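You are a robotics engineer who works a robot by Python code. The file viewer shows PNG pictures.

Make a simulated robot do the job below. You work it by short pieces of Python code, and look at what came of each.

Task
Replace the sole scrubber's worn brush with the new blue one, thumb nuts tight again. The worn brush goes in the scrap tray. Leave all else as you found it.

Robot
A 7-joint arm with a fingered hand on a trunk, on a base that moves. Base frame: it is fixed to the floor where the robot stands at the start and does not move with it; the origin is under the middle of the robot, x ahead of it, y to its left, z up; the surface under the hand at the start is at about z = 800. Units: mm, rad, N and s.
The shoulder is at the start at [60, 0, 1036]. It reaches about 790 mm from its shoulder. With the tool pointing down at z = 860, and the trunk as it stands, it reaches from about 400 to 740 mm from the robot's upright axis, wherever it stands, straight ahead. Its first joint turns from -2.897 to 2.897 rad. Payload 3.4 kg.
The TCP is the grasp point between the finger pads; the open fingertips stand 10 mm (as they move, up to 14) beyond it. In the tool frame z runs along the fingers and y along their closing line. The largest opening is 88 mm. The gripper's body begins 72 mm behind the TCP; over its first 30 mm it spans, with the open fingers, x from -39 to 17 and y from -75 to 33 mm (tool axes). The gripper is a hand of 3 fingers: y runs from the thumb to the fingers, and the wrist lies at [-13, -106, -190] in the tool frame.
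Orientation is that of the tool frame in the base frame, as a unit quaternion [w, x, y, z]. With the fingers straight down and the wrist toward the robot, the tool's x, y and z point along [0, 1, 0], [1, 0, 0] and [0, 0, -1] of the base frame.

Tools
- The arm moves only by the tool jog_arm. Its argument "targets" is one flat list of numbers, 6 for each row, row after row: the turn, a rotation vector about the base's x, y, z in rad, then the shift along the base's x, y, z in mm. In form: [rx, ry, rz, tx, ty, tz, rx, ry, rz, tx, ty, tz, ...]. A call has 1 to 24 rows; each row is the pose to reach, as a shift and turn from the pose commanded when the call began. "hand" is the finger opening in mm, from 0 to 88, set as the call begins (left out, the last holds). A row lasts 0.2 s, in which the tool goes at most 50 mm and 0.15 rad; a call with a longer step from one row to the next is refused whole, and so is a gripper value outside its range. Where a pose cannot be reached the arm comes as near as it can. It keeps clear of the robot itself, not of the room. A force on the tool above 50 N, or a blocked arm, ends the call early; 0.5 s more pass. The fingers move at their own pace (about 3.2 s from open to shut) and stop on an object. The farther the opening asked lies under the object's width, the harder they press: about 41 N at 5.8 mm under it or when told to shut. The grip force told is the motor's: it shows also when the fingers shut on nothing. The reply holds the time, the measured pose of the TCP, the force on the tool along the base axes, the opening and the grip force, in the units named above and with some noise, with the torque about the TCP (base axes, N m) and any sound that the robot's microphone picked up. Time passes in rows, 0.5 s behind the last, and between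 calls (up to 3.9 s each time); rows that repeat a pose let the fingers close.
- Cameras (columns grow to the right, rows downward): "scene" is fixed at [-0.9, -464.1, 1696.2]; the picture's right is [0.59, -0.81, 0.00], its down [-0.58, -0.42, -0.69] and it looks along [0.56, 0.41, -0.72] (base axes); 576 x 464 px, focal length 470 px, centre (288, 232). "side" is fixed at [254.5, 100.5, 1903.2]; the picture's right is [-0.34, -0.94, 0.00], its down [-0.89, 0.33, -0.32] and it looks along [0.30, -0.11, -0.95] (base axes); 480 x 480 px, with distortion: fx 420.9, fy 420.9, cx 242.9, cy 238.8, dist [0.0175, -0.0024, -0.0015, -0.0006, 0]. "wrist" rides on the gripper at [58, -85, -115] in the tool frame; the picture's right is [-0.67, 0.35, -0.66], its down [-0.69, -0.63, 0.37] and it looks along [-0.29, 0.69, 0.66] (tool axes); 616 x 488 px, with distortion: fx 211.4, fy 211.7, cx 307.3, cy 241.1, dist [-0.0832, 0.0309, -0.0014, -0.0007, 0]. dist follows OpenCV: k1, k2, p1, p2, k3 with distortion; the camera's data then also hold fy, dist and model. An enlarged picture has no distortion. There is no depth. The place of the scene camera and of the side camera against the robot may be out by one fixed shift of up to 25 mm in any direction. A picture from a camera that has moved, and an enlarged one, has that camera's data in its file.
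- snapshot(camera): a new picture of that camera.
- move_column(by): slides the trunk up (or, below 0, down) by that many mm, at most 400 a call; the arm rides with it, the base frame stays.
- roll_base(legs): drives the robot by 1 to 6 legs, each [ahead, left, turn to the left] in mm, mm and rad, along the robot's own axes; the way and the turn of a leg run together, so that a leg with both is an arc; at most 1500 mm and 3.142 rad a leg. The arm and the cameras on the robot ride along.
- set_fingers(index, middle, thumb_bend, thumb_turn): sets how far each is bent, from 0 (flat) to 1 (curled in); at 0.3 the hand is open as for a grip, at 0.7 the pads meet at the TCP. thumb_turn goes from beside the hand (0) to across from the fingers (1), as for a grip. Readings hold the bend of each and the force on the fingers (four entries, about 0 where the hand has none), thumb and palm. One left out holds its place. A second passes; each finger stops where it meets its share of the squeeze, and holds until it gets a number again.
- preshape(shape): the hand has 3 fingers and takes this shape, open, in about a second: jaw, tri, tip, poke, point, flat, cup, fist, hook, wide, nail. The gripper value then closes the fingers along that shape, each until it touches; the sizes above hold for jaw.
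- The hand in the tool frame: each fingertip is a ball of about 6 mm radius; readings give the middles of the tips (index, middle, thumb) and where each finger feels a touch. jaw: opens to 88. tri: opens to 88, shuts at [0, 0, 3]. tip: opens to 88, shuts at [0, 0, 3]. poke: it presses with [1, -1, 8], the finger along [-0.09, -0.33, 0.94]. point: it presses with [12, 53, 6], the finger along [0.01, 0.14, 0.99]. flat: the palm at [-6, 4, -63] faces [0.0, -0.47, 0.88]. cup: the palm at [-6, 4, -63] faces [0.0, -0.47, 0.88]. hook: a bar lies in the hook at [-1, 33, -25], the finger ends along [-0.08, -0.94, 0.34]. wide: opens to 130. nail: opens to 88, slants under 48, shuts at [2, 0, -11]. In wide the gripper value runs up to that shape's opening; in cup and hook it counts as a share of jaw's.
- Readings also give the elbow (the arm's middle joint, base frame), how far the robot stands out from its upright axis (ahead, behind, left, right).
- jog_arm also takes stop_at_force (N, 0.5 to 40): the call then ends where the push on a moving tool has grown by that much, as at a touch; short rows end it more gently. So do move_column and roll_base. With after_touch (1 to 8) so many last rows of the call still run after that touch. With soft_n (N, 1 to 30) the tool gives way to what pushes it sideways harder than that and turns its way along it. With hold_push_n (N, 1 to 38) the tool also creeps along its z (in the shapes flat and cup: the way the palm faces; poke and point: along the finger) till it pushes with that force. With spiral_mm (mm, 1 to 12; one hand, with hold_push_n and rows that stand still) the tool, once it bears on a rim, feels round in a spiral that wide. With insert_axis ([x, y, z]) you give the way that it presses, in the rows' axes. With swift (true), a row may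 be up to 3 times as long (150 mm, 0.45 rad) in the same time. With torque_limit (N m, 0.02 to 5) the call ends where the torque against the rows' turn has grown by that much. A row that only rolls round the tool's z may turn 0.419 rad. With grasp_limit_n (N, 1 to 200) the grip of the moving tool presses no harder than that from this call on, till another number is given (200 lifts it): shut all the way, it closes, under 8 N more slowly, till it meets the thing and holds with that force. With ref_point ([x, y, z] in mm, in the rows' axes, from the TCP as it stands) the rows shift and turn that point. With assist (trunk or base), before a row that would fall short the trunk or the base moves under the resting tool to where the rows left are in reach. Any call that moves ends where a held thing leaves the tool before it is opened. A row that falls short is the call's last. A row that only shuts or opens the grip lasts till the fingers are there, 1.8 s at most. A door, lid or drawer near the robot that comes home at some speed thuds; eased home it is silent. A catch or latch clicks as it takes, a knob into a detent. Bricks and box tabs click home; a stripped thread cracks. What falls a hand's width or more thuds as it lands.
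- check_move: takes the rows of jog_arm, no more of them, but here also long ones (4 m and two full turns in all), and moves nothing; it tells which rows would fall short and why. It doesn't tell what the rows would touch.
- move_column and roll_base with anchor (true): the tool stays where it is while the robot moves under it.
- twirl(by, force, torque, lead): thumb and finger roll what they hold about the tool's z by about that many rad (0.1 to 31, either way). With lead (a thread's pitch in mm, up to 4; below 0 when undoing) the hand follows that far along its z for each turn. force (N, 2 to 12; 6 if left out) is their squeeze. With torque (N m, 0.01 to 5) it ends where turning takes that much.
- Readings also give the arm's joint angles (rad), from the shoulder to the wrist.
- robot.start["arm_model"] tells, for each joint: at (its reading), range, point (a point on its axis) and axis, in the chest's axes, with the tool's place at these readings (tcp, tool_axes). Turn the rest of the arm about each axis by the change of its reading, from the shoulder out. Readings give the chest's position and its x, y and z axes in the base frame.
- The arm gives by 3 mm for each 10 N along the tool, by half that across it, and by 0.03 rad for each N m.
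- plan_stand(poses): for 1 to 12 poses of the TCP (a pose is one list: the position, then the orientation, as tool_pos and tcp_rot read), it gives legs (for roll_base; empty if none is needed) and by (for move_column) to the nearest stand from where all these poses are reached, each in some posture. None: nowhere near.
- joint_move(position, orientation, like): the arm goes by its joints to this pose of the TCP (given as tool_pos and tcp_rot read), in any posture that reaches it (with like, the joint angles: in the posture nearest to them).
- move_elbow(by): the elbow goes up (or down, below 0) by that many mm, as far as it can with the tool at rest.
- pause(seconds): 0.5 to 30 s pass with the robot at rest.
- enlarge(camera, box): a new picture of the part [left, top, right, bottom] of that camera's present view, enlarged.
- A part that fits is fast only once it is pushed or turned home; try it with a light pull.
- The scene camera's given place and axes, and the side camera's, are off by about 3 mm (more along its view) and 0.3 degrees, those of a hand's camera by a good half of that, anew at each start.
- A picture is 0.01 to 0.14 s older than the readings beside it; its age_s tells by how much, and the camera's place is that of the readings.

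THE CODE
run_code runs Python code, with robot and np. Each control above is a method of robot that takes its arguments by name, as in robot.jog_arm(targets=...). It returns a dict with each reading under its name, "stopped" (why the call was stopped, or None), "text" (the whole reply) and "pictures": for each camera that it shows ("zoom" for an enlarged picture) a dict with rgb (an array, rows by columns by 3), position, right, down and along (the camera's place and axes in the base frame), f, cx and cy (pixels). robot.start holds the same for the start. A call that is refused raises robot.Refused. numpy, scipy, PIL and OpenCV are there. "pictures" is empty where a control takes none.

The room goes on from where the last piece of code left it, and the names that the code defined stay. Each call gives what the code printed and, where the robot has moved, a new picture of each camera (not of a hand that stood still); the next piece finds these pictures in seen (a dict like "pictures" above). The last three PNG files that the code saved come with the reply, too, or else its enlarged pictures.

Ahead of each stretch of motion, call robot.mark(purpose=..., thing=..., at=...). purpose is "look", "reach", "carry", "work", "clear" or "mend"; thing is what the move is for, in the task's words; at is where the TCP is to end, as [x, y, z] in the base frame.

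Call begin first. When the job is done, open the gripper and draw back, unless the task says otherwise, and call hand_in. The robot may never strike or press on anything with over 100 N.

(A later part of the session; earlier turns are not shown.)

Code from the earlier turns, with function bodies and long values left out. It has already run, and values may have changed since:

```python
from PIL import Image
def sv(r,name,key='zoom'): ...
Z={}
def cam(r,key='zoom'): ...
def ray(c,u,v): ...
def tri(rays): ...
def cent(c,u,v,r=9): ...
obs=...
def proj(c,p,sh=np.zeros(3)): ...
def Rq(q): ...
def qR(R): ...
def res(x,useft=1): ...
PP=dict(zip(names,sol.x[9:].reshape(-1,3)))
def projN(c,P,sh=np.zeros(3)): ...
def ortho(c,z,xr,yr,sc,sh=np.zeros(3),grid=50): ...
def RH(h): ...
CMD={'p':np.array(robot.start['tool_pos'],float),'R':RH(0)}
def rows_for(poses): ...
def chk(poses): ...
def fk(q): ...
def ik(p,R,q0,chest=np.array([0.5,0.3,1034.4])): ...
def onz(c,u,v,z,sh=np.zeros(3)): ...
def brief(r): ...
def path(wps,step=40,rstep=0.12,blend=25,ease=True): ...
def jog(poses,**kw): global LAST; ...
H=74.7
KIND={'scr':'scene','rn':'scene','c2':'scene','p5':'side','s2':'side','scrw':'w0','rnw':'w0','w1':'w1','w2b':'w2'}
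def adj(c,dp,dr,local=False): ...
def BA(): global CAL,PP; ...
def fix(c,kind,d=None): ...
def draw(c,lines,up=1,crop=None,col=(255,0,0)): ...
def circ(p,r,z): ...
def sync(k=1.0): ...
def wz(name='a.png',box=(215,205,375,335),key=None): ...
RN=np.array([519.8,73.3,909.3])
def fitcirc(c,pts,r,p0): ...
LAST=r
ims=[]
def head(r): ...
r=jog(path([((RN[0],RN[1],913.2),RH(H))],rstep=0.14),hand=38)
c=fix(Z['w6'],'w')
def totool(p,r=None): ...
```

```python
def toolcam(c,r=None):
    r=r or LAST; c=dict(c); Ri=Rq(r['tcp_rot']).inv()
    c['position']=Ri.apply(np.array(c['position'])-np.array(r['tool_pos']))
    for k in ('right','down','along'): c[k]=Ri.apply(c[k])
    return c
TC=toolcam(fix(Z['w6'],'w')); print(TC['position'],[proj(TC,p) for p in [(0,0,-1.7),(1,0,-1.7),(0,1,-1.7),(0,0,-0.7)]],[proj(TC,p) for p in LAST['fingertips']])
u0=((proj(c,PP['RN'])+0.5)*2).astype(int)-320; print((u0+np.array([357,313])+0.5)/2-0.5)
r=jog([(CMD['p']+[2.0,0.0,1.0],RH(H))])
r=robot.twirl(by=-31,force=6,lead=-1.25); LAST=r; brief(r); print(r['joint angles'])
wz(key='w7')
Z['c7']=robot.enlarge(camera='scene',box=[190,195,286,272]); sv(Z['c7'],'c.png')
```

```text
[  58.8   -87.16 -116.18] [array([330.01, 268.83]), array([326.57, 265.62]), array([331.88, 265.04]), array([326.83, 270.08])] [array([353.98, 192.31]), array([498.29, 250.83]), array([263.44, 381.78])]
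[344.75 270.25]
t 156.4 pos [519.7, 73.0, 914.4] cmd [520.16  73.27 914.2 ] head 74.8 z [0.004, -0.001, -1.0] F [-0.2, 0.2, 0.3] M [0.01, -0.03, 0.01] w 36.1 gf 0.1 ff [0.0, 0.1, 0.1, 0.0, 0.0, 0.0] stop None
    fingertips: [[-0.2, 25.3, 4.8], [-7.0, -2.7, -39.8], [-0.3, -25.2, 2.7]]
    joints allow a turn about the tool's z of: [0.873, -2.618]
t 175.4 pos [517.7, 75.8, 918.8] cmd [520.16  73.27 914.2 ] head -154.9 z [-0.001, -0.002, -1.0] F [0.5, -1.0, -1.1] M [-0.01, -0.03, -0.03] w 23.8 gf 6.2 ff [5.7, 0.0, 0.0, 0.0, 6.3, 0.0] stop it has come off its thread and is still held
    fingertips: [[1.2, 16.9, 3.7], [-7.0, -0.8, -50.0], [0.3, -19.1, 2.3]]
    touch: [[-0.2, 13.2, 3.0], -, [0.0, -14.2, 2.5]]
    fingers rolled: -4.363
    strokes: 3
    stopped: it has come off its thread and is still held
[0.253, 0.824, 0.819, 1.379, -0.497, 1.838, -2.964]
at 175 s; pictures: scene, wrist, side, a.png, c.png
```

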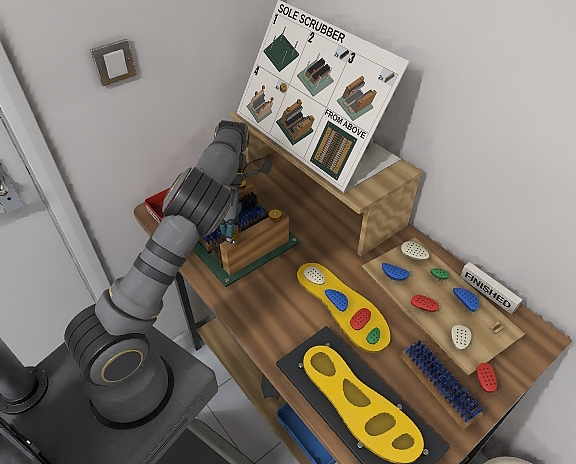

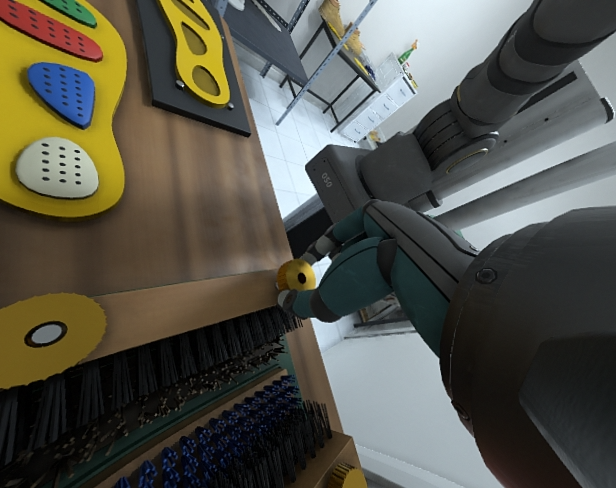

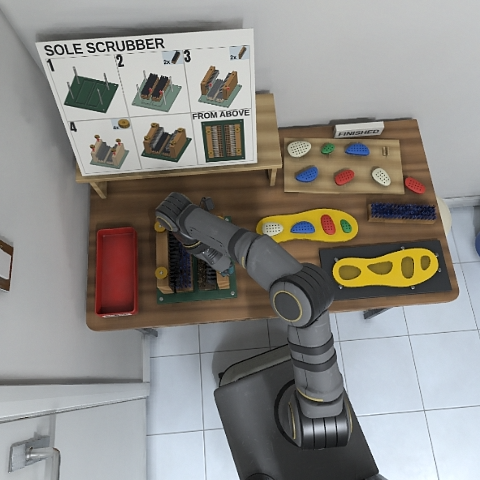

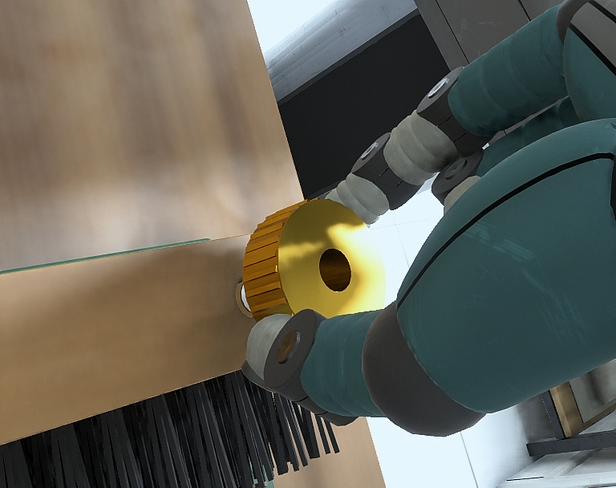

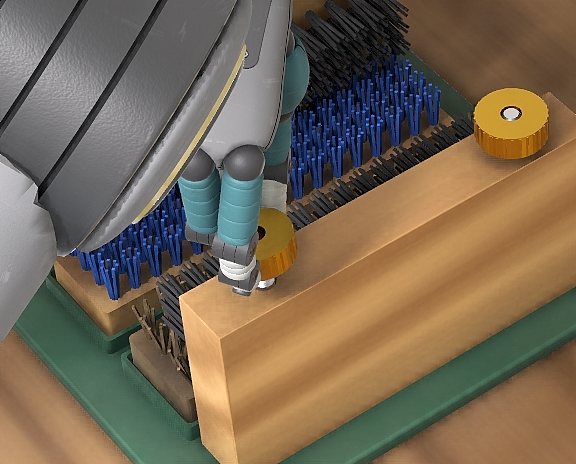

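```python
CMD['p']=np.array(LAST['tool_pos']); h0=head(LAST); CMD['R']=RH(h0)
im=ortho(fix(robot.start['pictures']['side'],'side'),800,(330,780),(-260,140),2.0); Image.fromarray(im).save('a.png')
robot.mark(purpose='carry',thing='near thumb nut',at=[440,-120,814])
r=jog(path([(CMD['p']+[0,0,22],RH(h0))],step=8))
Z['c8']=robot.enlarge(camera='scene',box=[190,195,286,272]); sv(Z['c8'],'c.png')
wz('b.png',key='w8')
```

```text
t 176.9 pos [518.5, 74.0, 941.3] cmd [517.7  75.8 940.8] head -154.9 z [-0.001, -0.002, -1.0] F [0.1, -0.3, 0.0] M [0.0, 0.01, -0.01] w 22.4 gf 41.1 ff [33.3, 0.1, 0.0, 0.1, 33.3, 0.0] stop None
    fingertips: [[-0.9, 23.1, 2.4], [-6.7, -2.6, -49.5], [2.0, -10.7, 0.4]]
    touch: [[-1.4, 19.4, 2.7], -, [1.2, -8.5, 0.9]]
    joints allow a turn about the tool's z of: [6.283, -0.175]
at 177 s; pictures: scene, wrist, side, a.png, c.png, b.png
```

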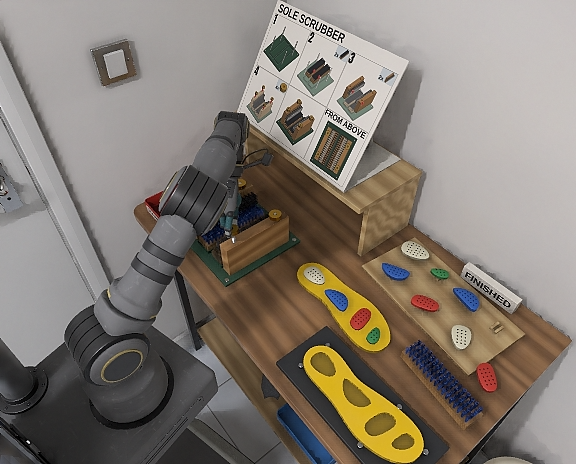

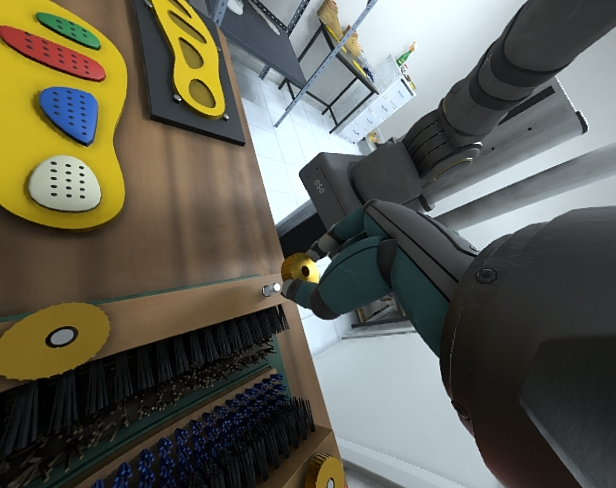

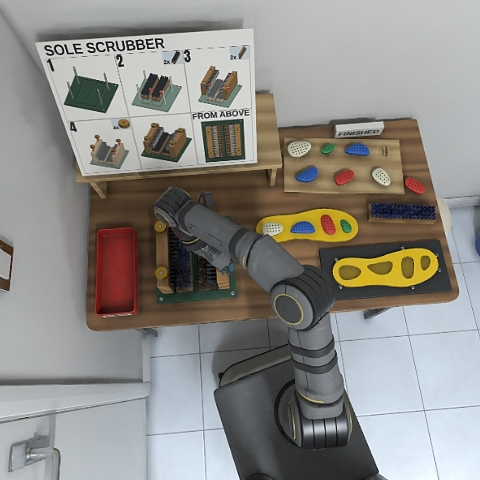

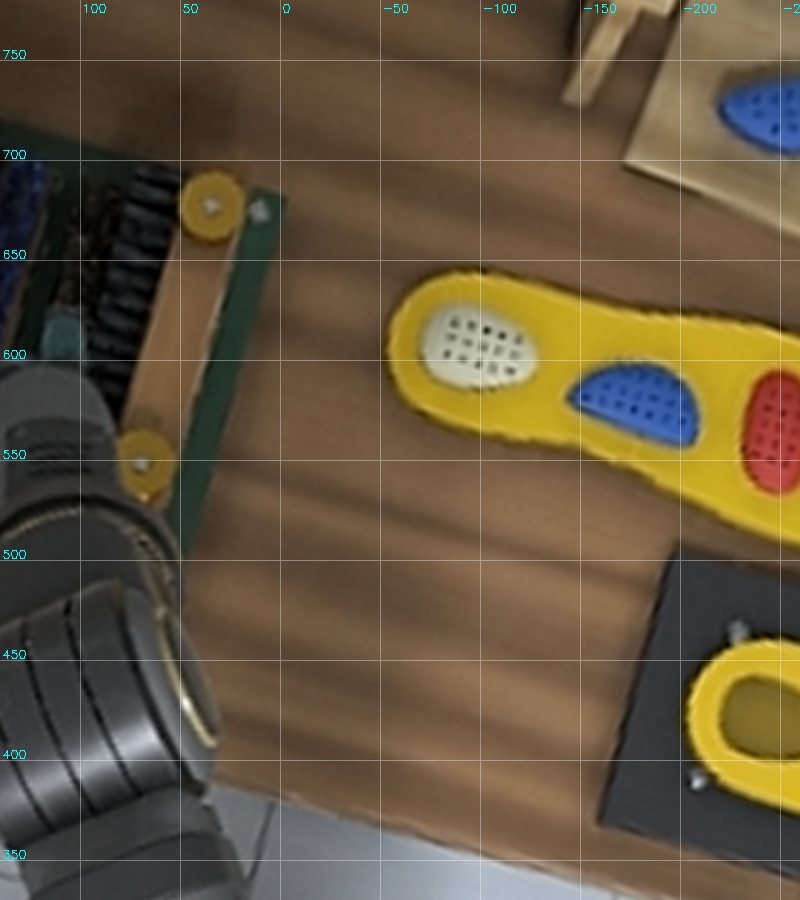

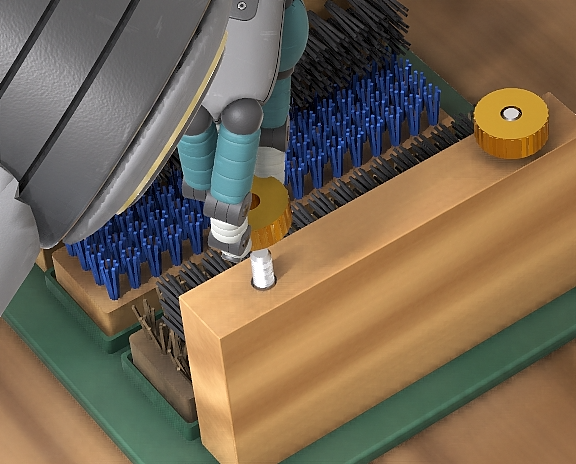

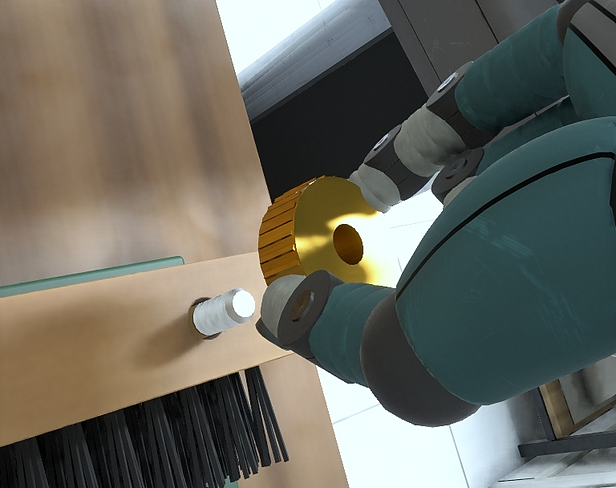

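```python
obs['w8']={'RN':(243.5,303)}; KIND['w8']='w8'
A=np.array([505,-138,814.]); B=np.array([445,-115,814.])
P=path([((516,40,945),RH(180)),((A[0],A[1],900),RH(75)),((A[0],A[1],824),RH(60))],step=42,rstep=0.14,blend=60)
print(len(P))
r=jog(P,grasp_limit_n=8); print(r['joint angles'])
wz('a.png',key='w9')
def zs(camname,p,half,name,key=None):
    c=fix(robot.start['pictures'][camname],camname); u,v=proj(c,p); h,w=c['rgb'].shape[:2]
    hy=half*h/w
    r=robot.enlarge(camera=camname,box=[int(u-half),int(v-hy),int(u+half),int(v+hy)]); sv(r,name)
    if key: Z[key]=r; KIND[key]=camname
    return r
zs('scene',A,48,'b.png','c9'); zs('side',A,40,'c.png','s9')
```

```text
21
t 182.0 pos [506.7, -143.4, 827.0] cmd [ 505. -138.  824.] head 60.3 z [0.002, -0.001, -1.0] F [-0.5, 0.1, -0.3] M [-0.02, 0.01, 0.0] w 20.4 gf 8.2 ff [8.1, 0.1, 0.0, 0.0, 8.0, 0.1] stop None
    fingertips: [[0.0, 17.6, 4.2], [-7.1, -1.6, -49.1], [-1.0, -19.2, 2.1]]
    touch: [[0.2, 12.2, 4.5], -, [-1.4, -14.3, 2.7]]
    joints allow a turn about the tool's z of: [0.873, -2.443]
[1.033, 0.641, 0.454, 1.859, 0.51, 0.852, -2.073]
at 182 s; pictures: scene, wrist, side, a.png, b.png, c.png
```

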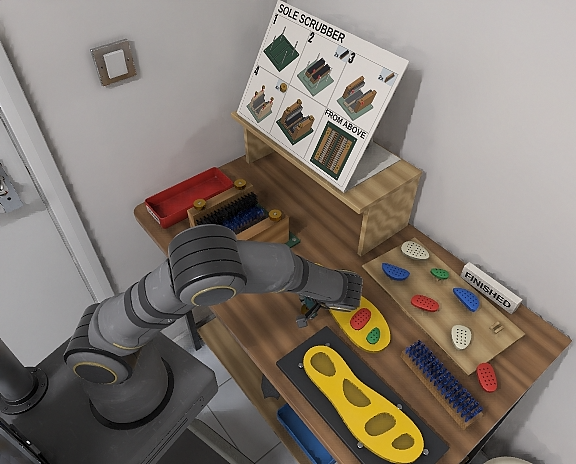

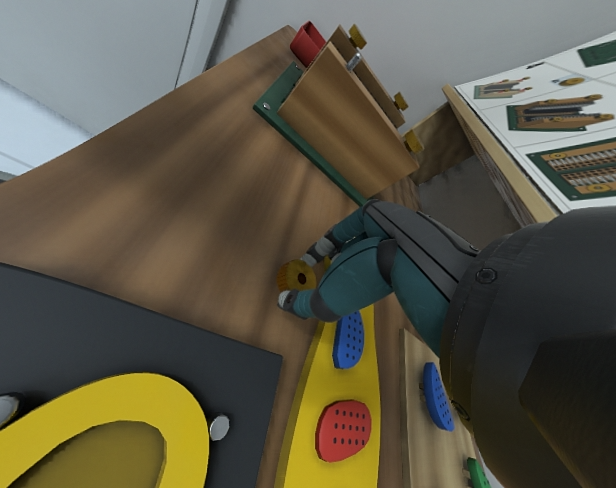

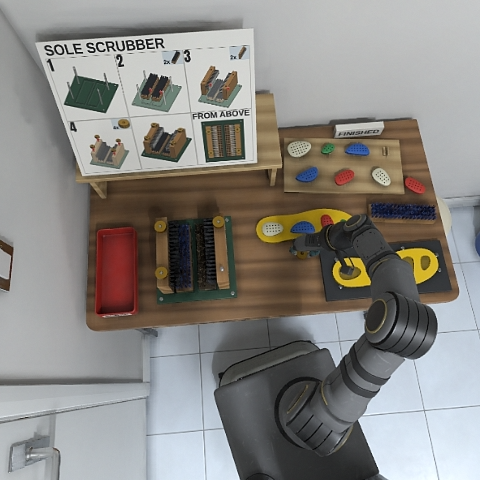

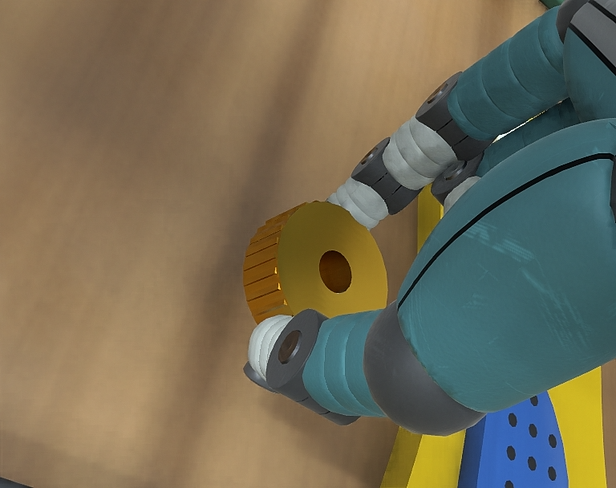

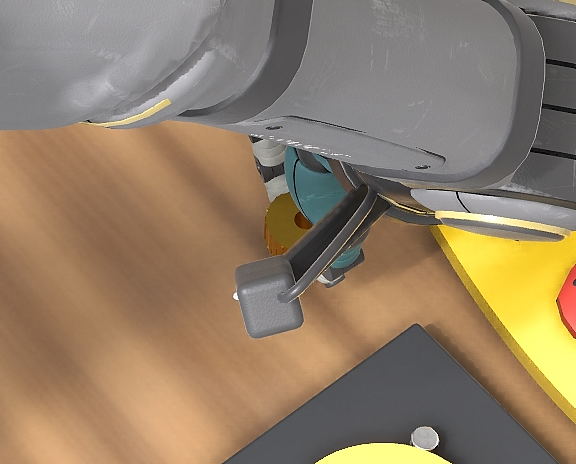

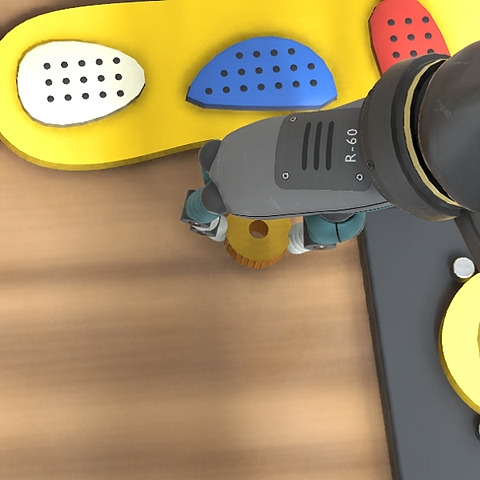

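```python
sync()
p=CMD['p'].copy()
r=jog([(p+[0,0,-d],RH(60)) for d in (4,8,10,11.5,13,14.5,16,17.5,19,20.5)],stop_at_force=2.0)
wz('a.png',key='w10')
```

```text
t 183.9 pos [506.5, -140.5, 813.5] cmd [ 506.5 -140.5  813.5] head 60.5 z [0.002, 0.001, -1.0] F [-0.2, -0.3, 0.8] M [0.04, -0.01, 0.0] w 20.5 gf 8.2 ff [8.5, 0.1, 0.1, 0.0, 8.6, 0.0] stop stopped in row 7: the force on the tool changed by as much as was asked; the commanded pose now lies on the row's line, as far along as the tool got
    fingertips: [[0.0, 17.6, 4.2], [-7.1, -1.6, -49.1], [-1.0, -19.2, 2.1]]
    touch: [[0.2, 13.0, 3.3], -, [-0.6, -14.3, 3.7]]
    joints allow a turn about the tool's z of: [6.283, -2.443]
    stopped in row 7: the force on the tool changed by as much as was asked; the commanded pose now lies on the row's line, as far along as the tool got
at 184 s; pictures: scene, wrist, side, a.png
```

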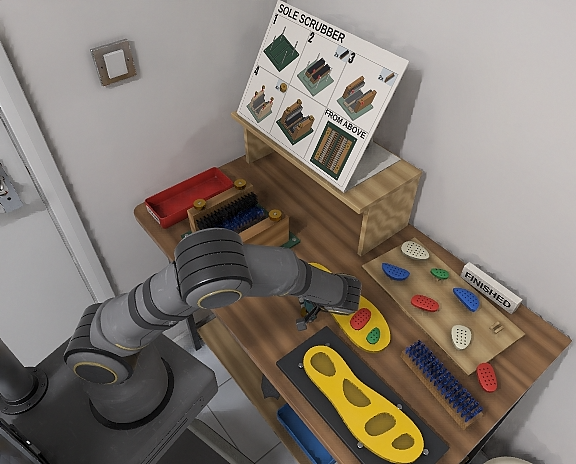

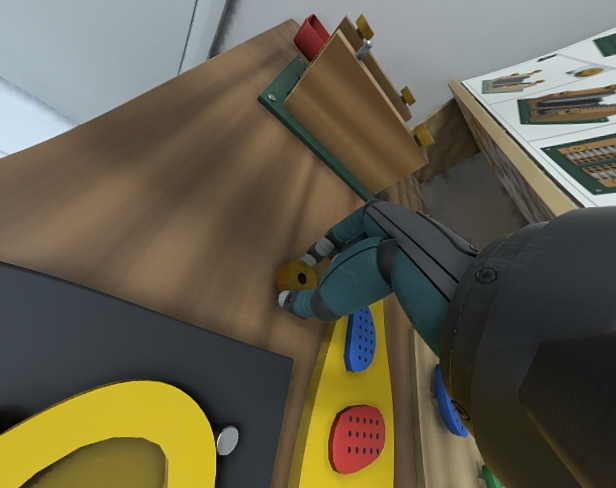

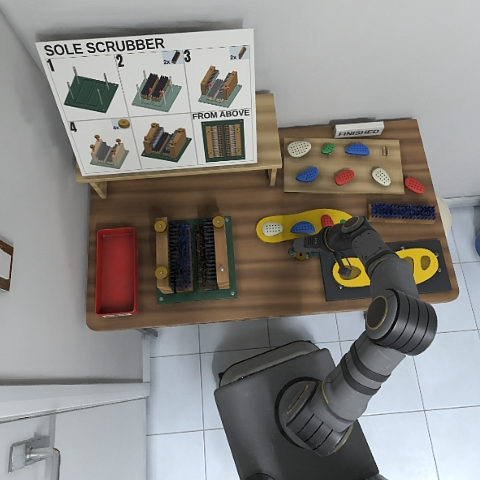

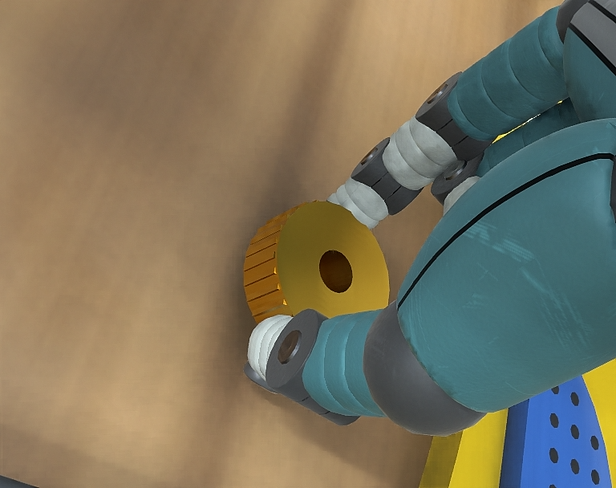

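```python
A=np.array([506.5,-140.5,813.7]); RF=np.array([*PP['RF'][:2],909.0])
for ha,hb in ((-60,90),(-40,95),(-20,100)):
    ps=[(A+[0,0,130],RH(50)),(RF+[0,0,40],RH(ha)),(RF,RH(ha))]
    for k in range(3): ps+=[(RF,RH(hb)),(RF,RH(ha))] if k<2 else []
    try: chk(ps)
    except Exception as e: print(e); chk(ps[:-1])
q=np.array(LAST['joint angles']); ch=np.array(LAST['chest position'])
for h in list(range(60,-61,-20))+list(range(-40,101,20)):
    q,e=ik(RF,RH(h),q,ch); print(h,q,round(e,1),fk(q)[2][3]+ch,fk(q)[2][5]+ch)
S0=robot.start['pictures']; cs,cd=fix(S0['scene'],'scene'),fix(S0['side'],'side')
print('plan lower right',tri([ray(cs,343,192),ray(cd,257,162)]),'lower left',tri([ray(cs,237,113),ray(cd,82,175)]),'top right',tri([ray(cs,409,59),ray(cd,254,29)]))
```

```text
every row is in reach
fingertips at the last pose, as now bent (base frame): [[641.0, 27.0, 905.0], [626.0, 40.0, 959.0], [622.0, 58.0, 905.0]]
every row is in reach
fingertips at the last pose, as now bent (base frame): [[646.0, 31.0, 905.0], [627.0, 38.0, 959.0], [618.0, 54.0, 905.0]]
every row is in reach
fingertips at the last pose, as now bent (base frame): [[649.0, 36.0, 905.0], [629.0, 36.0, 959.0], [615.0, 48.0, 905.0]]
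60 [ 0.49  0.62  0.48  1.57  0.45  0.79 -1.46] 0.0 [ 308.6   -68.28 1230.5 ] [ 591.74  -56.39 1098.78]
40 [ 0.43  0.49  0.41  1.75  0.53  0.53 -1.2 ] 0.0 [ 288.15  -49.46 1251.07] [ 560.72  -36.12 1098.79]
20 [ 0.2   0.38  0.21  1.87  0.47  0.33 -0.78] 0.0 [ 273.83  -18.15 1264.55] [ 538.51   -6.47 1098.8 ]
0 [-0.37  0.36 -0.34  1.91  0.25  0.25 -0.12] 0.0 [ 264.82   34.2  1267.6 ] [ 527.79   28.99 1098.82]
-20 [-0.89  0.51 -0.86  1.88  0.15  0.34  0.44] 0.0 [ 259.1    98.79 1251.45] [ 529.85   65.99 1098.84]
-40 [-1.07  0.72 -1.06  1.78  0.18  0.55  0.84] 0.0 [ 260.66  147.11 1221.04] [ 544.42  100.07 1098.86]
-60 [-1.08  0.89 -1.13  1.61  0.22  0.83  1.16] 0.0 [ 273.76  171.65 1188.62] [ 569.77  127.1  1098.86]
-40 [-1.06  0.7  -1.04  1.78  0.14  0.55  0.86] 0.0 [ 261.06  144.27 1223.01] [ 544.42  100.07 1098.86]
-20 [-0.87  0.5  -0.83  1.88  0.1   0.34  0.48] 0.0 [ 259.52   94.93 1252.96] [ 529.85   66.   1098.85]
0 [-0.39  0.36 -0.35  1.91  0.27  0.25 -0.14] 0.0 [ 264.75   35.38 1267.45] [ 527.79   29.   1098.82]
20 [ 0.07  0.38  0.06  1.87  0.61  0.35 -0.89] 0.0 [ 273.93   -6.79 1265.12] [ 538.51   -6.46 1098.8 ]
40 [ 0.26  0.46  0.2   1.75  0.69  0.57 -1.31] 0.0 [ 289.43  -30.09 1253.81] [ 560.72  -36.12 1098.79]
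60 [ 0.32  0.58  0.25  1.57  0.63  0.84 -1.56] 0.0 [ 310.85  -45.23 1235.3 ] [ 591.74  -56.39 1098.78]
80 [ 0.32  0.72  0.28  1.35  0.52  1.11 -1.75] 0.0 [ 335.84  -53.13 1209.54] [ 627.83  -64.83 1098.78]
100 [ 0.28  0.88  0.3   1.08  0.4   1.39 -1.93] 0.0 [ 362.03  -51.49 1176.38] [ 664.63  -60.42 1098.79]
plan lower right (array([715.82, -89.77, 989.93]), [1.27, 1.27]) lower left (array([828.74, 315.76, 985.87]), [0.98, 0.98]) top right (array([ 854.34, -127.92, 1254.92]), [1.56, 1.56])
at 184 s; pictures: scene, wrist, side
```

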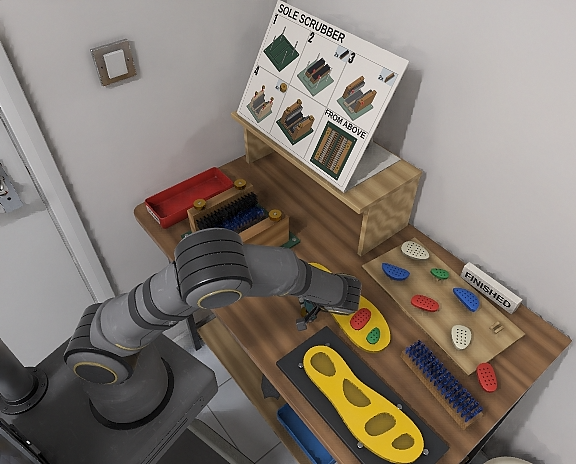

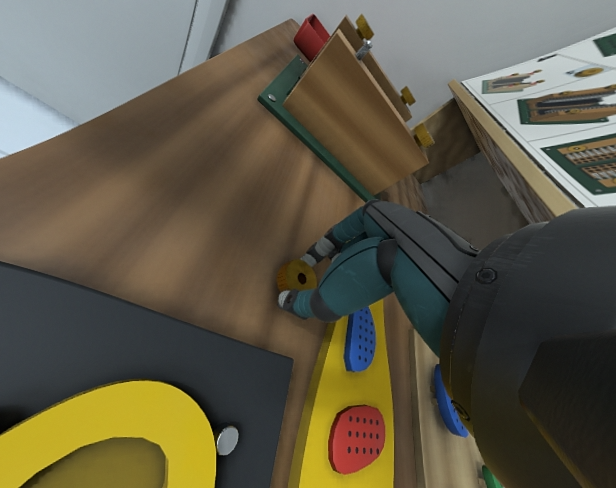

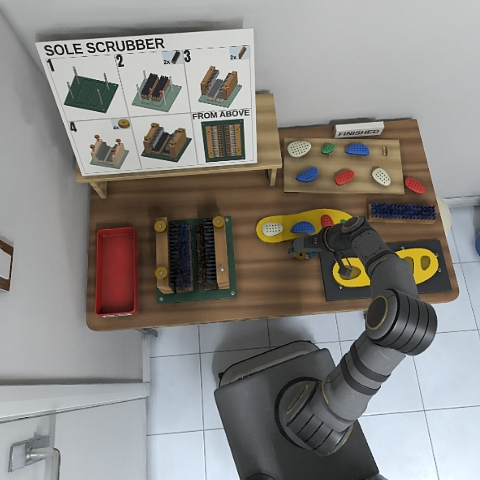

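```python
robot.mark(purpose='clear',thing='near thumb nut',at=[A[0],A[1],860])
r=jog([(CMD['p'],CMD['R'])],hand=42)
wz('b.png',key='wA'); rA=LAST
robot.mark(purpose='reach',thing='far thumb nut of the right side brush',at=RF.tolist())
P=path([((A[0],A[1],900),RH(60)),((570,-50,955),RH(10)),(RF+[0,0,46],RH(-50)),(RF+[0,0,20],RH(-50))],step=40,rstep=0.14,blend=40); print(len(P))
r=jog(P+[P[-1]]); print(r['joint angles'])
wz('a.png',key='w11'); zs('side',A,40,'c.png','sA')
```

```text
t 185.3 pos [506.5, -140.5, 813.2] cmd [ 506.5 -140.5  813.5] head 60.5 z [0.001, 0.002, -1.0] F [0.6, -0.7, -0.2] M [-0.02, 0.02, 0.01] w 41.5 gf 0.0 ff [0.0, 0.0, 0.1, 0.1, 0.0, 0.1] stop None
    mean force: [-0.04, -0.32, 0.35]
    fingertips: [[-0.4, 27.6, 3.6], [-6.5, -2.6, -41.1], [-0.9, -28.6, 2.8]]
    joints allow a turn about the tool's z of: [6.283, -2.443]
18
t 189.4 pos [632.0, 43.5, 929.2] cmd [633.74  41.76 929.  ] head -49.8 z [0.002, -0.006, -1.0] F [0.9, -0.6, 0.8] M [0.01, 0.0, 0.01] w 41.8 gf 0.1 ff [0.1, 0.0, 0.0, 0.0, 0.0, 0.0] stop None
    fingertips: [[-0.4, 27.6, 3.6], [-7.2, -3.1, -40.2], [-0.9, -28.6, 2.8]]
    joints allow a turn about the tool's z of: [1.396, -3.142]
[-0.143, 0.45, 0.169, 1.691, -0.878, 0.922, 1.677]
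at 189 s; pictures: scene, wrist, side, b.png, a.png, c.png
```

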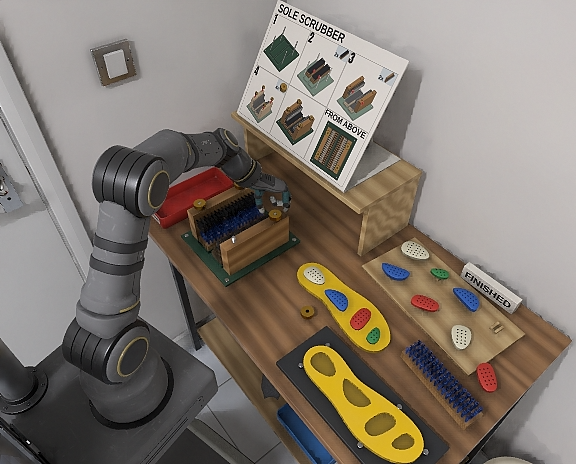

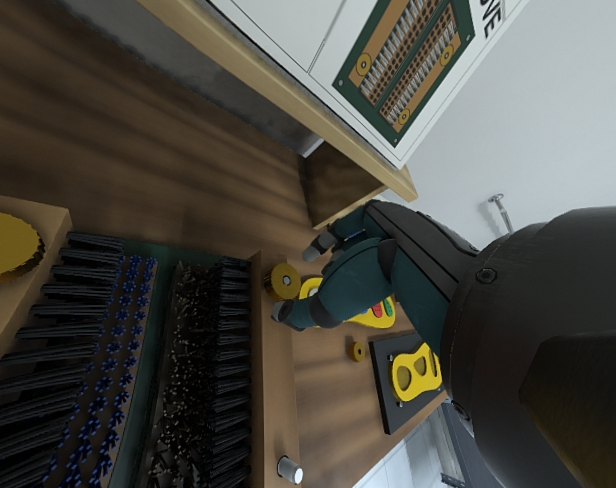

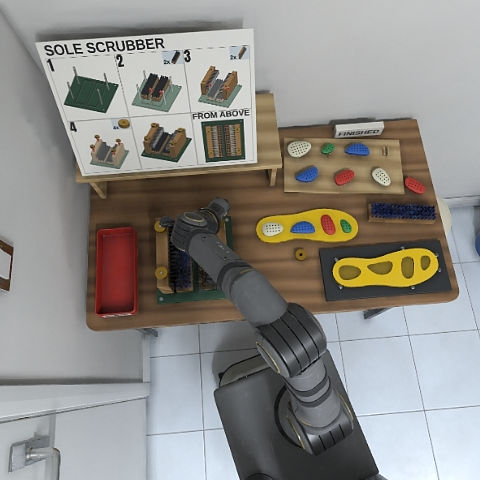

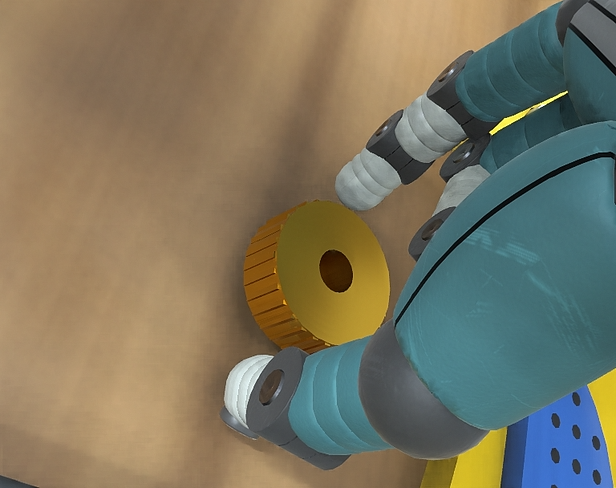

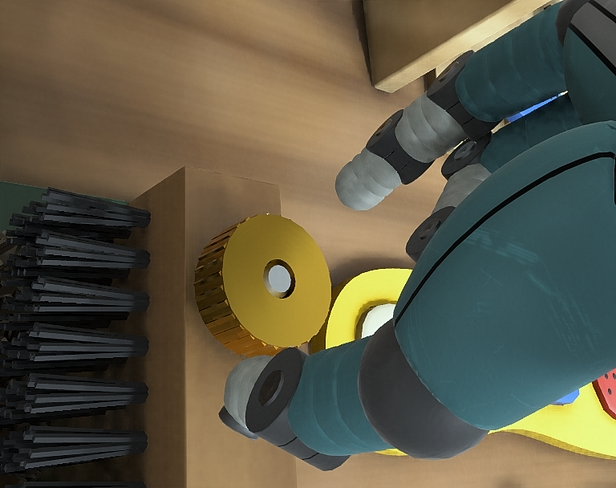

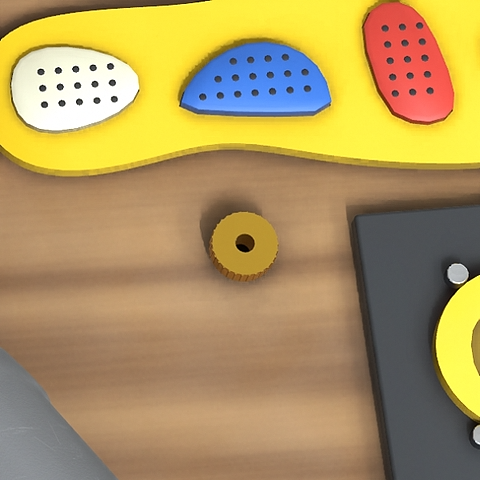

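```python
Z['w11b']=robot.enlarge(camera='wrist',box=[100,230,400,488]); sv(Z['w11b'],'a.png')
zs('scene',A,48,'b.png','cA')
zs('scene',RF,48,'c.png','c11')
obs['w11']={'RF':cent(Z['w11'],279,278,r=15)}; KIND['w11']='w11'; print(obs['w11'],proj(fix(Z['w11'],'w'),PP['RF']))
```

```text
{'RF': (np.float64(278.3856589147287), np.float64(279.16279069767444))} [276.47 279.03]
at 189 s; pictures: a.png, b.png, c.png
```

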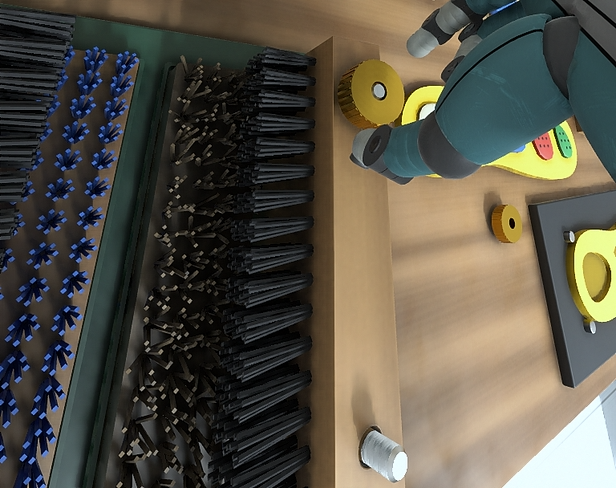

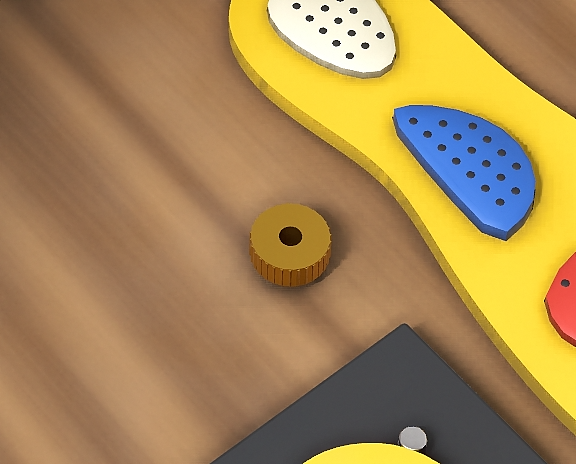

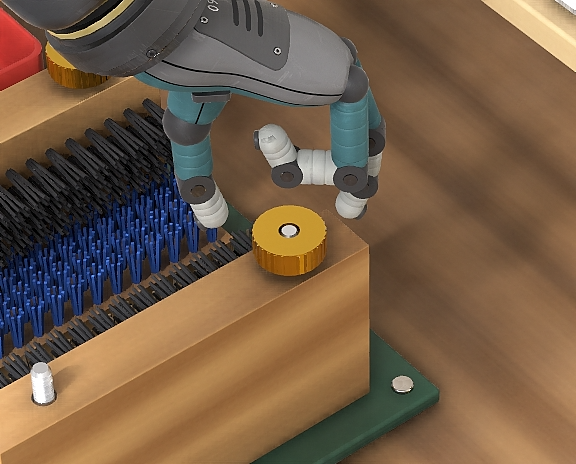

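```python
obs['w11b']={'RN':(400,465.5),'A':(512,223.5),'tFI':(332.5,37),'tFO':(379,45)}; KIND['w11b']='w11'
obs['cA']={'A':(290.3,236)}; obs['sA']={'A':(244.7,242.5)}; obs['wA']={'A':(336,271)}; KIND['wA']='wA'
PP['A']=A.copy(); BA()
RF[:2]=PP['RF'][:2]; RN[:2]=PP['RN'][:2]; RF[2]=PP['RF'][2]-1.8
sync(0.7)
r=jog(path([(RF,RH(-50))],step=10))
wz('a.png',key='w12'); zs('scene',RF,48,'c.png','c12')
print(totool(PP['RF']))
```

```text
cost 22.570563736684324 85
{'sh': array([ 1.72, 10.5 , -9.4 ]), 'scene': array([-0.43, -0.4 , -1.41,  2.  , -1.25, -2.97]), 'side': array([ 0.5 ,  0.82,  1.03,  1.56, -1.38,  1.44]), 'he': array([-1.49,  0.81, -2.17, -1.39, -0.43, -0.05]), 'w0': array([-0.05, -0.12, -0.15, -0.14,  0.27,  0.28]), 'w1': array([-0.37, -0.27, -0.14, -1.33,  1.96, -1.1 ]), 'w11': array([ 0.12,  0.14, -0.17, -0.48, -0.48,  0.11]), 'w2': array([-0.21,  0.13,  0.04,  0.65,  1.51,  0.05]), 'w3': array([ 0.23,  0.36,  0.39,  1.09, -0.91,  0.2 ]), 'w4': array([ 0.41, -0.53, -0.03, -1.01, -0.9 ,  0.84]), 'w8': array([-0.11,  0.38,  0.12,  0.91,  0.47, -0.61]), 'wA': array([-0.02, -0.1 , -0.06, -0.22,  0.12, -0.14])}
A [ 505.5  -141.09  816.28] [0.57 0.49 1.73]
LF [671.96 182.02 911.38] [0.78 0.54 1.84]
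LN [556.78 213.58 911.13] [0.52 0.48 1.7 ]
RF [633.55  41.6  911.39] [0.37 0.35 1.61]
RN [518.2   72.99 911.71] [0.29 0.27 1.57]
bFO [659.95  20.13 807.38] [1.65 0.88 2.6 ]
bNI [491.56  94.73 813.88] [1.2  0.74 4.12]
bNO [485.85  67.56 809.28] [0.49 0.44 1.86]
sFR [669.5   10.88 809.6 ] [0.83 0.51 1.97]
sNL [520.45 243.98 809.32] [0.59 0.6  1.9 ]
sNR [471.34  65.08 809.81] [0.41 0.39 1.79]
tFI [665.6   47.06 895.13] [0.62 0.53 1.76]
tFO [658.48  20.13 895.06] [0.61 0.48 1.71]
tNI [493.35  93.91 895.82] [0.44 0.39 1.71]
tNO [486.13  67.22 895.08] [0.42 0.37 1.71]
t 191.2 pos [633.4, 39.6, 909.7] cmd [633.55  41.6  909.59] head -49.8 z [0.001, -0.004, -1.0] F [0.0, -0.5, -0.2] M [0.0, 0.0, 0.03] w 41.8 gf 0.1 ff [0.0, 0.0, 0.0, 0.1, 0.0, 0.1] stop None
    fingertips: [[-0.4, 27.6, 3.6], [-7.2, -3.1, -40.2], [-0.9, -28.6, 2.8]]
    joints allow a turn about the tool's z of: [1.396, -3.142]
[ 1.4  -1.43 -1.7 ]
at 191 s; pictures: scene, wrist, side, a.png, c.png
```

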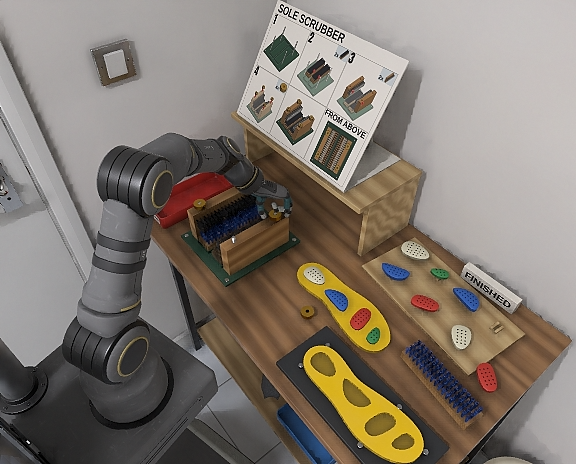

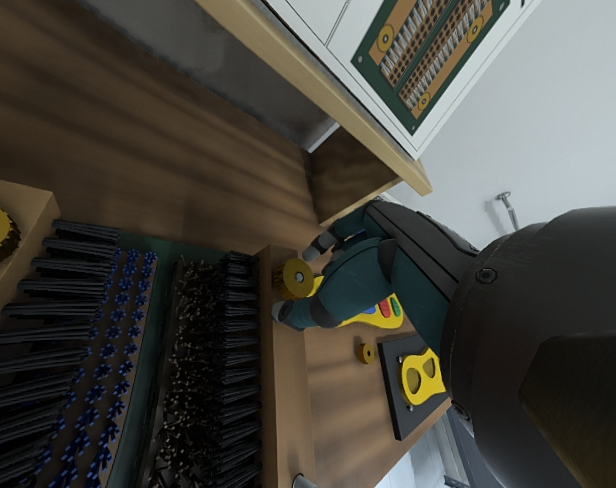

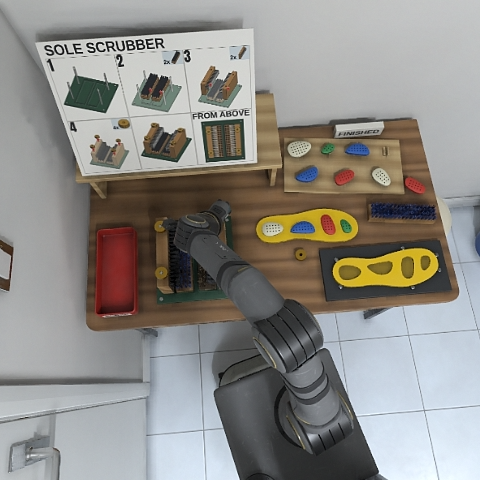

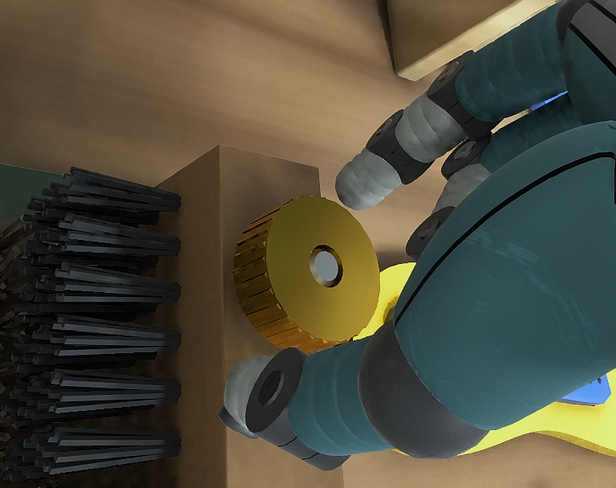

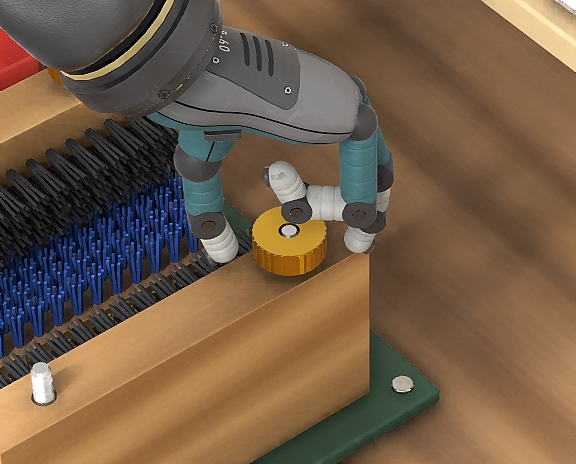

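```python
robot.mark(purpose='work',thing='far thumb nut of the right side brush',at=(RF+[0,0,5]).tolist())
sync(0.7)
r=jog([(RF,RH(-50))]*2,hand=0,grasp_limit_n=18)
if r['gripper_force']<14: r=jog([(RF,RH(-50))]*3)
mz=[]
for h in (-46,-42,-38,-34,-30,-26,-22):
    r=jog([(RF,RH(h))]); mz.append(abs(r['moment'][2]))
    if len(mz)>1 and max(mz)>0.08 and mz[-1]<0.7*max(mz): break
wz('a.png',key='w13'); zs('scene',RF,48,'c.png','c13')
```

```text
t 192.2 pos [633.3, 42.3, 908.1] cmd [633.55  41.6  909.59] head -49.8 z [0.001, -0.004, -1.0] F [1.2, 0.5, 0.8] M [0.03, 0.02, 0.0] w 22.0 gf 9.0 ff [1.2, 0.0, 0.0, 0.1, 1.3, 0.0] stop None
    fingertips: [[-0.1, 19.7, 4.1], [-7.2, -3.1, -40.2], [0.3, -19.2, 3.3]]
    touch: [[-1.2, 14.9, 3.9], -, [1.0, -14.2, 2.7]]
    joints allow a turn about the tool's z of: [1.396, -3.142]
t 192.9 pos [633.5, 41.8, 907.4] cmd [633.55  41.6  909.59] head -49.8 z [0.002, -0.006, -1.0] F [0.5, -1.5, -0.5] M [0.01, 0.01, -0.03] w 21.8 gf 16.1 ff [15.2, 0.0, 0.1, 0.0, 14.3, 0.0] stop None
    mean force: [0.24, -0.68, 0.24]
    fingertips: [[0.0, 15.9, 3.1], [-7.4, -2.7, -44.8], [0.6, -18.3, 1.6]]
    touch: [[-0.8, 14.6, 2.4], -, [1.2, -13.9, 1.9]]
    joints allow a turn about the tool's z of: [1.396, -3.142]
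t 193.7 pos [633.9, 41.8, 908.5] cmd [633.55  41.6  909.59] head -45.8 z [0.002, -0.006, -1.0] F [-1.2, -1.1, 0.1] M [-0.01, 0.03, -0.05] w 22.5 gf 8.3 ff [7.3, 0.1, 0.0, 0.0, 7.6, 0.0] stop None
    fingertips: [[0.0, 15.9, 3.1], [-6.8, -1.5, -48.8], [0.7, -18.8, 2.1]]
    touch: [[-1.1, 13.9, 3.2], -, [1.3, -14.1, 1.4]]
    joints allow a turn about the tool's z of: [1.571, -3.142]
t 194.3 pos [633.8, 41.9, 908.6] cmd [633.55  41.6  909.59] head -42.1 z [0.005, -0.006, -1.0] F [-0.6, -1.1, 0.7] M [-0.02, 0.0, -0.02] w 23.0 gf 8.4 ff [7.9, 0.0, 0.0, 0.1, 7.2, 0.1] stop None
    fingertips: [[0.0, 15.9, 3.1], [-6.8, -1.5, -48.8], [1.5, -18.0, 2.4]]
    touch: [[-0.8, 13.6, 3.2], -, [1.3, -14.3, 1.9]]
    joints allow a turn about the tool's z of: [1.571, -2.967]
t 194.9 pos [633.7, 42.3, 908.5] cmd [633.55  41.6  909.59] head -38.0 z [0.004, -0.007, -1.0] F [-0.4, -1.6, 1.0] M [-0.04, 0.0, -0.01] w 21.7 gf 8.1 ff [8.4, 0.1, 0.0, 0.0, 7.2, 0.0] stop None
    fingertips: [[0.0, 15.9, 3.1], [-6.8, -1.5, -48.8], [0.1, -18.1, 2.2]]
    touch: [[-0.6, 13.8, 2.7], -, [-0.1, -14.3, 2.8]]
    joints allow a turn about the tool's z of: [1.571, -2.967]
t 195.6 pos [633.8, 42.4, 908.8] cmd [633.55  41.6  909.59] head -34.0 z [0.005, -0.009, -1.0] F [0.4, -1.2, -0.3] M [-0.01, 0.01, -0.03] w 21.1 gf 7.9 ff [8.4, 0.0, 0.1, 0.1, 6.9, 0.0] stop None
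    fingertips: [[0.6, 18.5, 3.2], [-6.8, -1.5, -48.8], [-0.6, -18.5, 3.2]]
    touch: [[-0.5, 14.2, 2.4], -, [0.0, -13.8, 3.2]]
    joints allow a turn about the tool's z of: [1.745, -2.793]
t 196.3 pos [633.5, 42.3, 908.8] cmd [633.55  41.6  909.59] head -30.2 z [0.003, -0.01, -1.0] F [1.8, -1.5, -0.2] M [0.01, -0.01, -0.01] w 21.8 gf 14.2 ff [10.9, 0.1, 0.0, 0.0, 8.7, 0.0] stop None
    fingertips: [[-0.5, 18.2, 4.2], [-6.8, -1.5, -48.8], [0.0, -17.9, 2.7]]
    touch: [[-1.2, 14.9, 3.2], -, [0.1, -14.1, 3.3]]
    joints allow a turn about the tool's z of: [1.745, -2.793]
t 197.1 pos [633.6, 42.2, 908.8] cmd [633.55  41.6  909.59] head -25.8 z [0.003, -0.001, -1.0] F [1.1, -1.3, -0.6] M [-0.02, 0.0, -0.01] w 21.4 gf 15.6 ff [15.3, 0.0, 0.0, 0.0, 14.1, 0.1] stop None
    fingertips: [[0.0, 16.8, 3.1], [-6.8, -1.5, -48.8], [-0.3, -16.8, 1.5]]
    touch: [[0.0, 14.4, 3.4], -, [0.3, -14.5, 1.5]]
    joints allow a turn about the tool's z of: [1.92, -2.793]
t 197.9 pos [633.8, 42.1, 908.9] cmd [633.55  41.6  909.59] head -21.8 z [0.006, -0.006, -1.0] F [1.7, -1.3, 0.8] M [0.04, -0.03, 0.07] w 21.3 gf 17.4 ff [19.0, 0.1, 0.0, 0.0, 17.5, 0.0] stop None
    fingertips: [[5.4, 15.6, 3.9], [-6.8, -1.5, -48.8], [-4.5, -16.9, 1.4]]
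    touch: [[5.2, 12.7, 3.8], -, [-2.6, -14.0, 2.5]]
    joints allow a turn about the tool's z of: [1.92, -2.618]
at 198 s; pictures: scene, wrist, side, a.png, c.png
```

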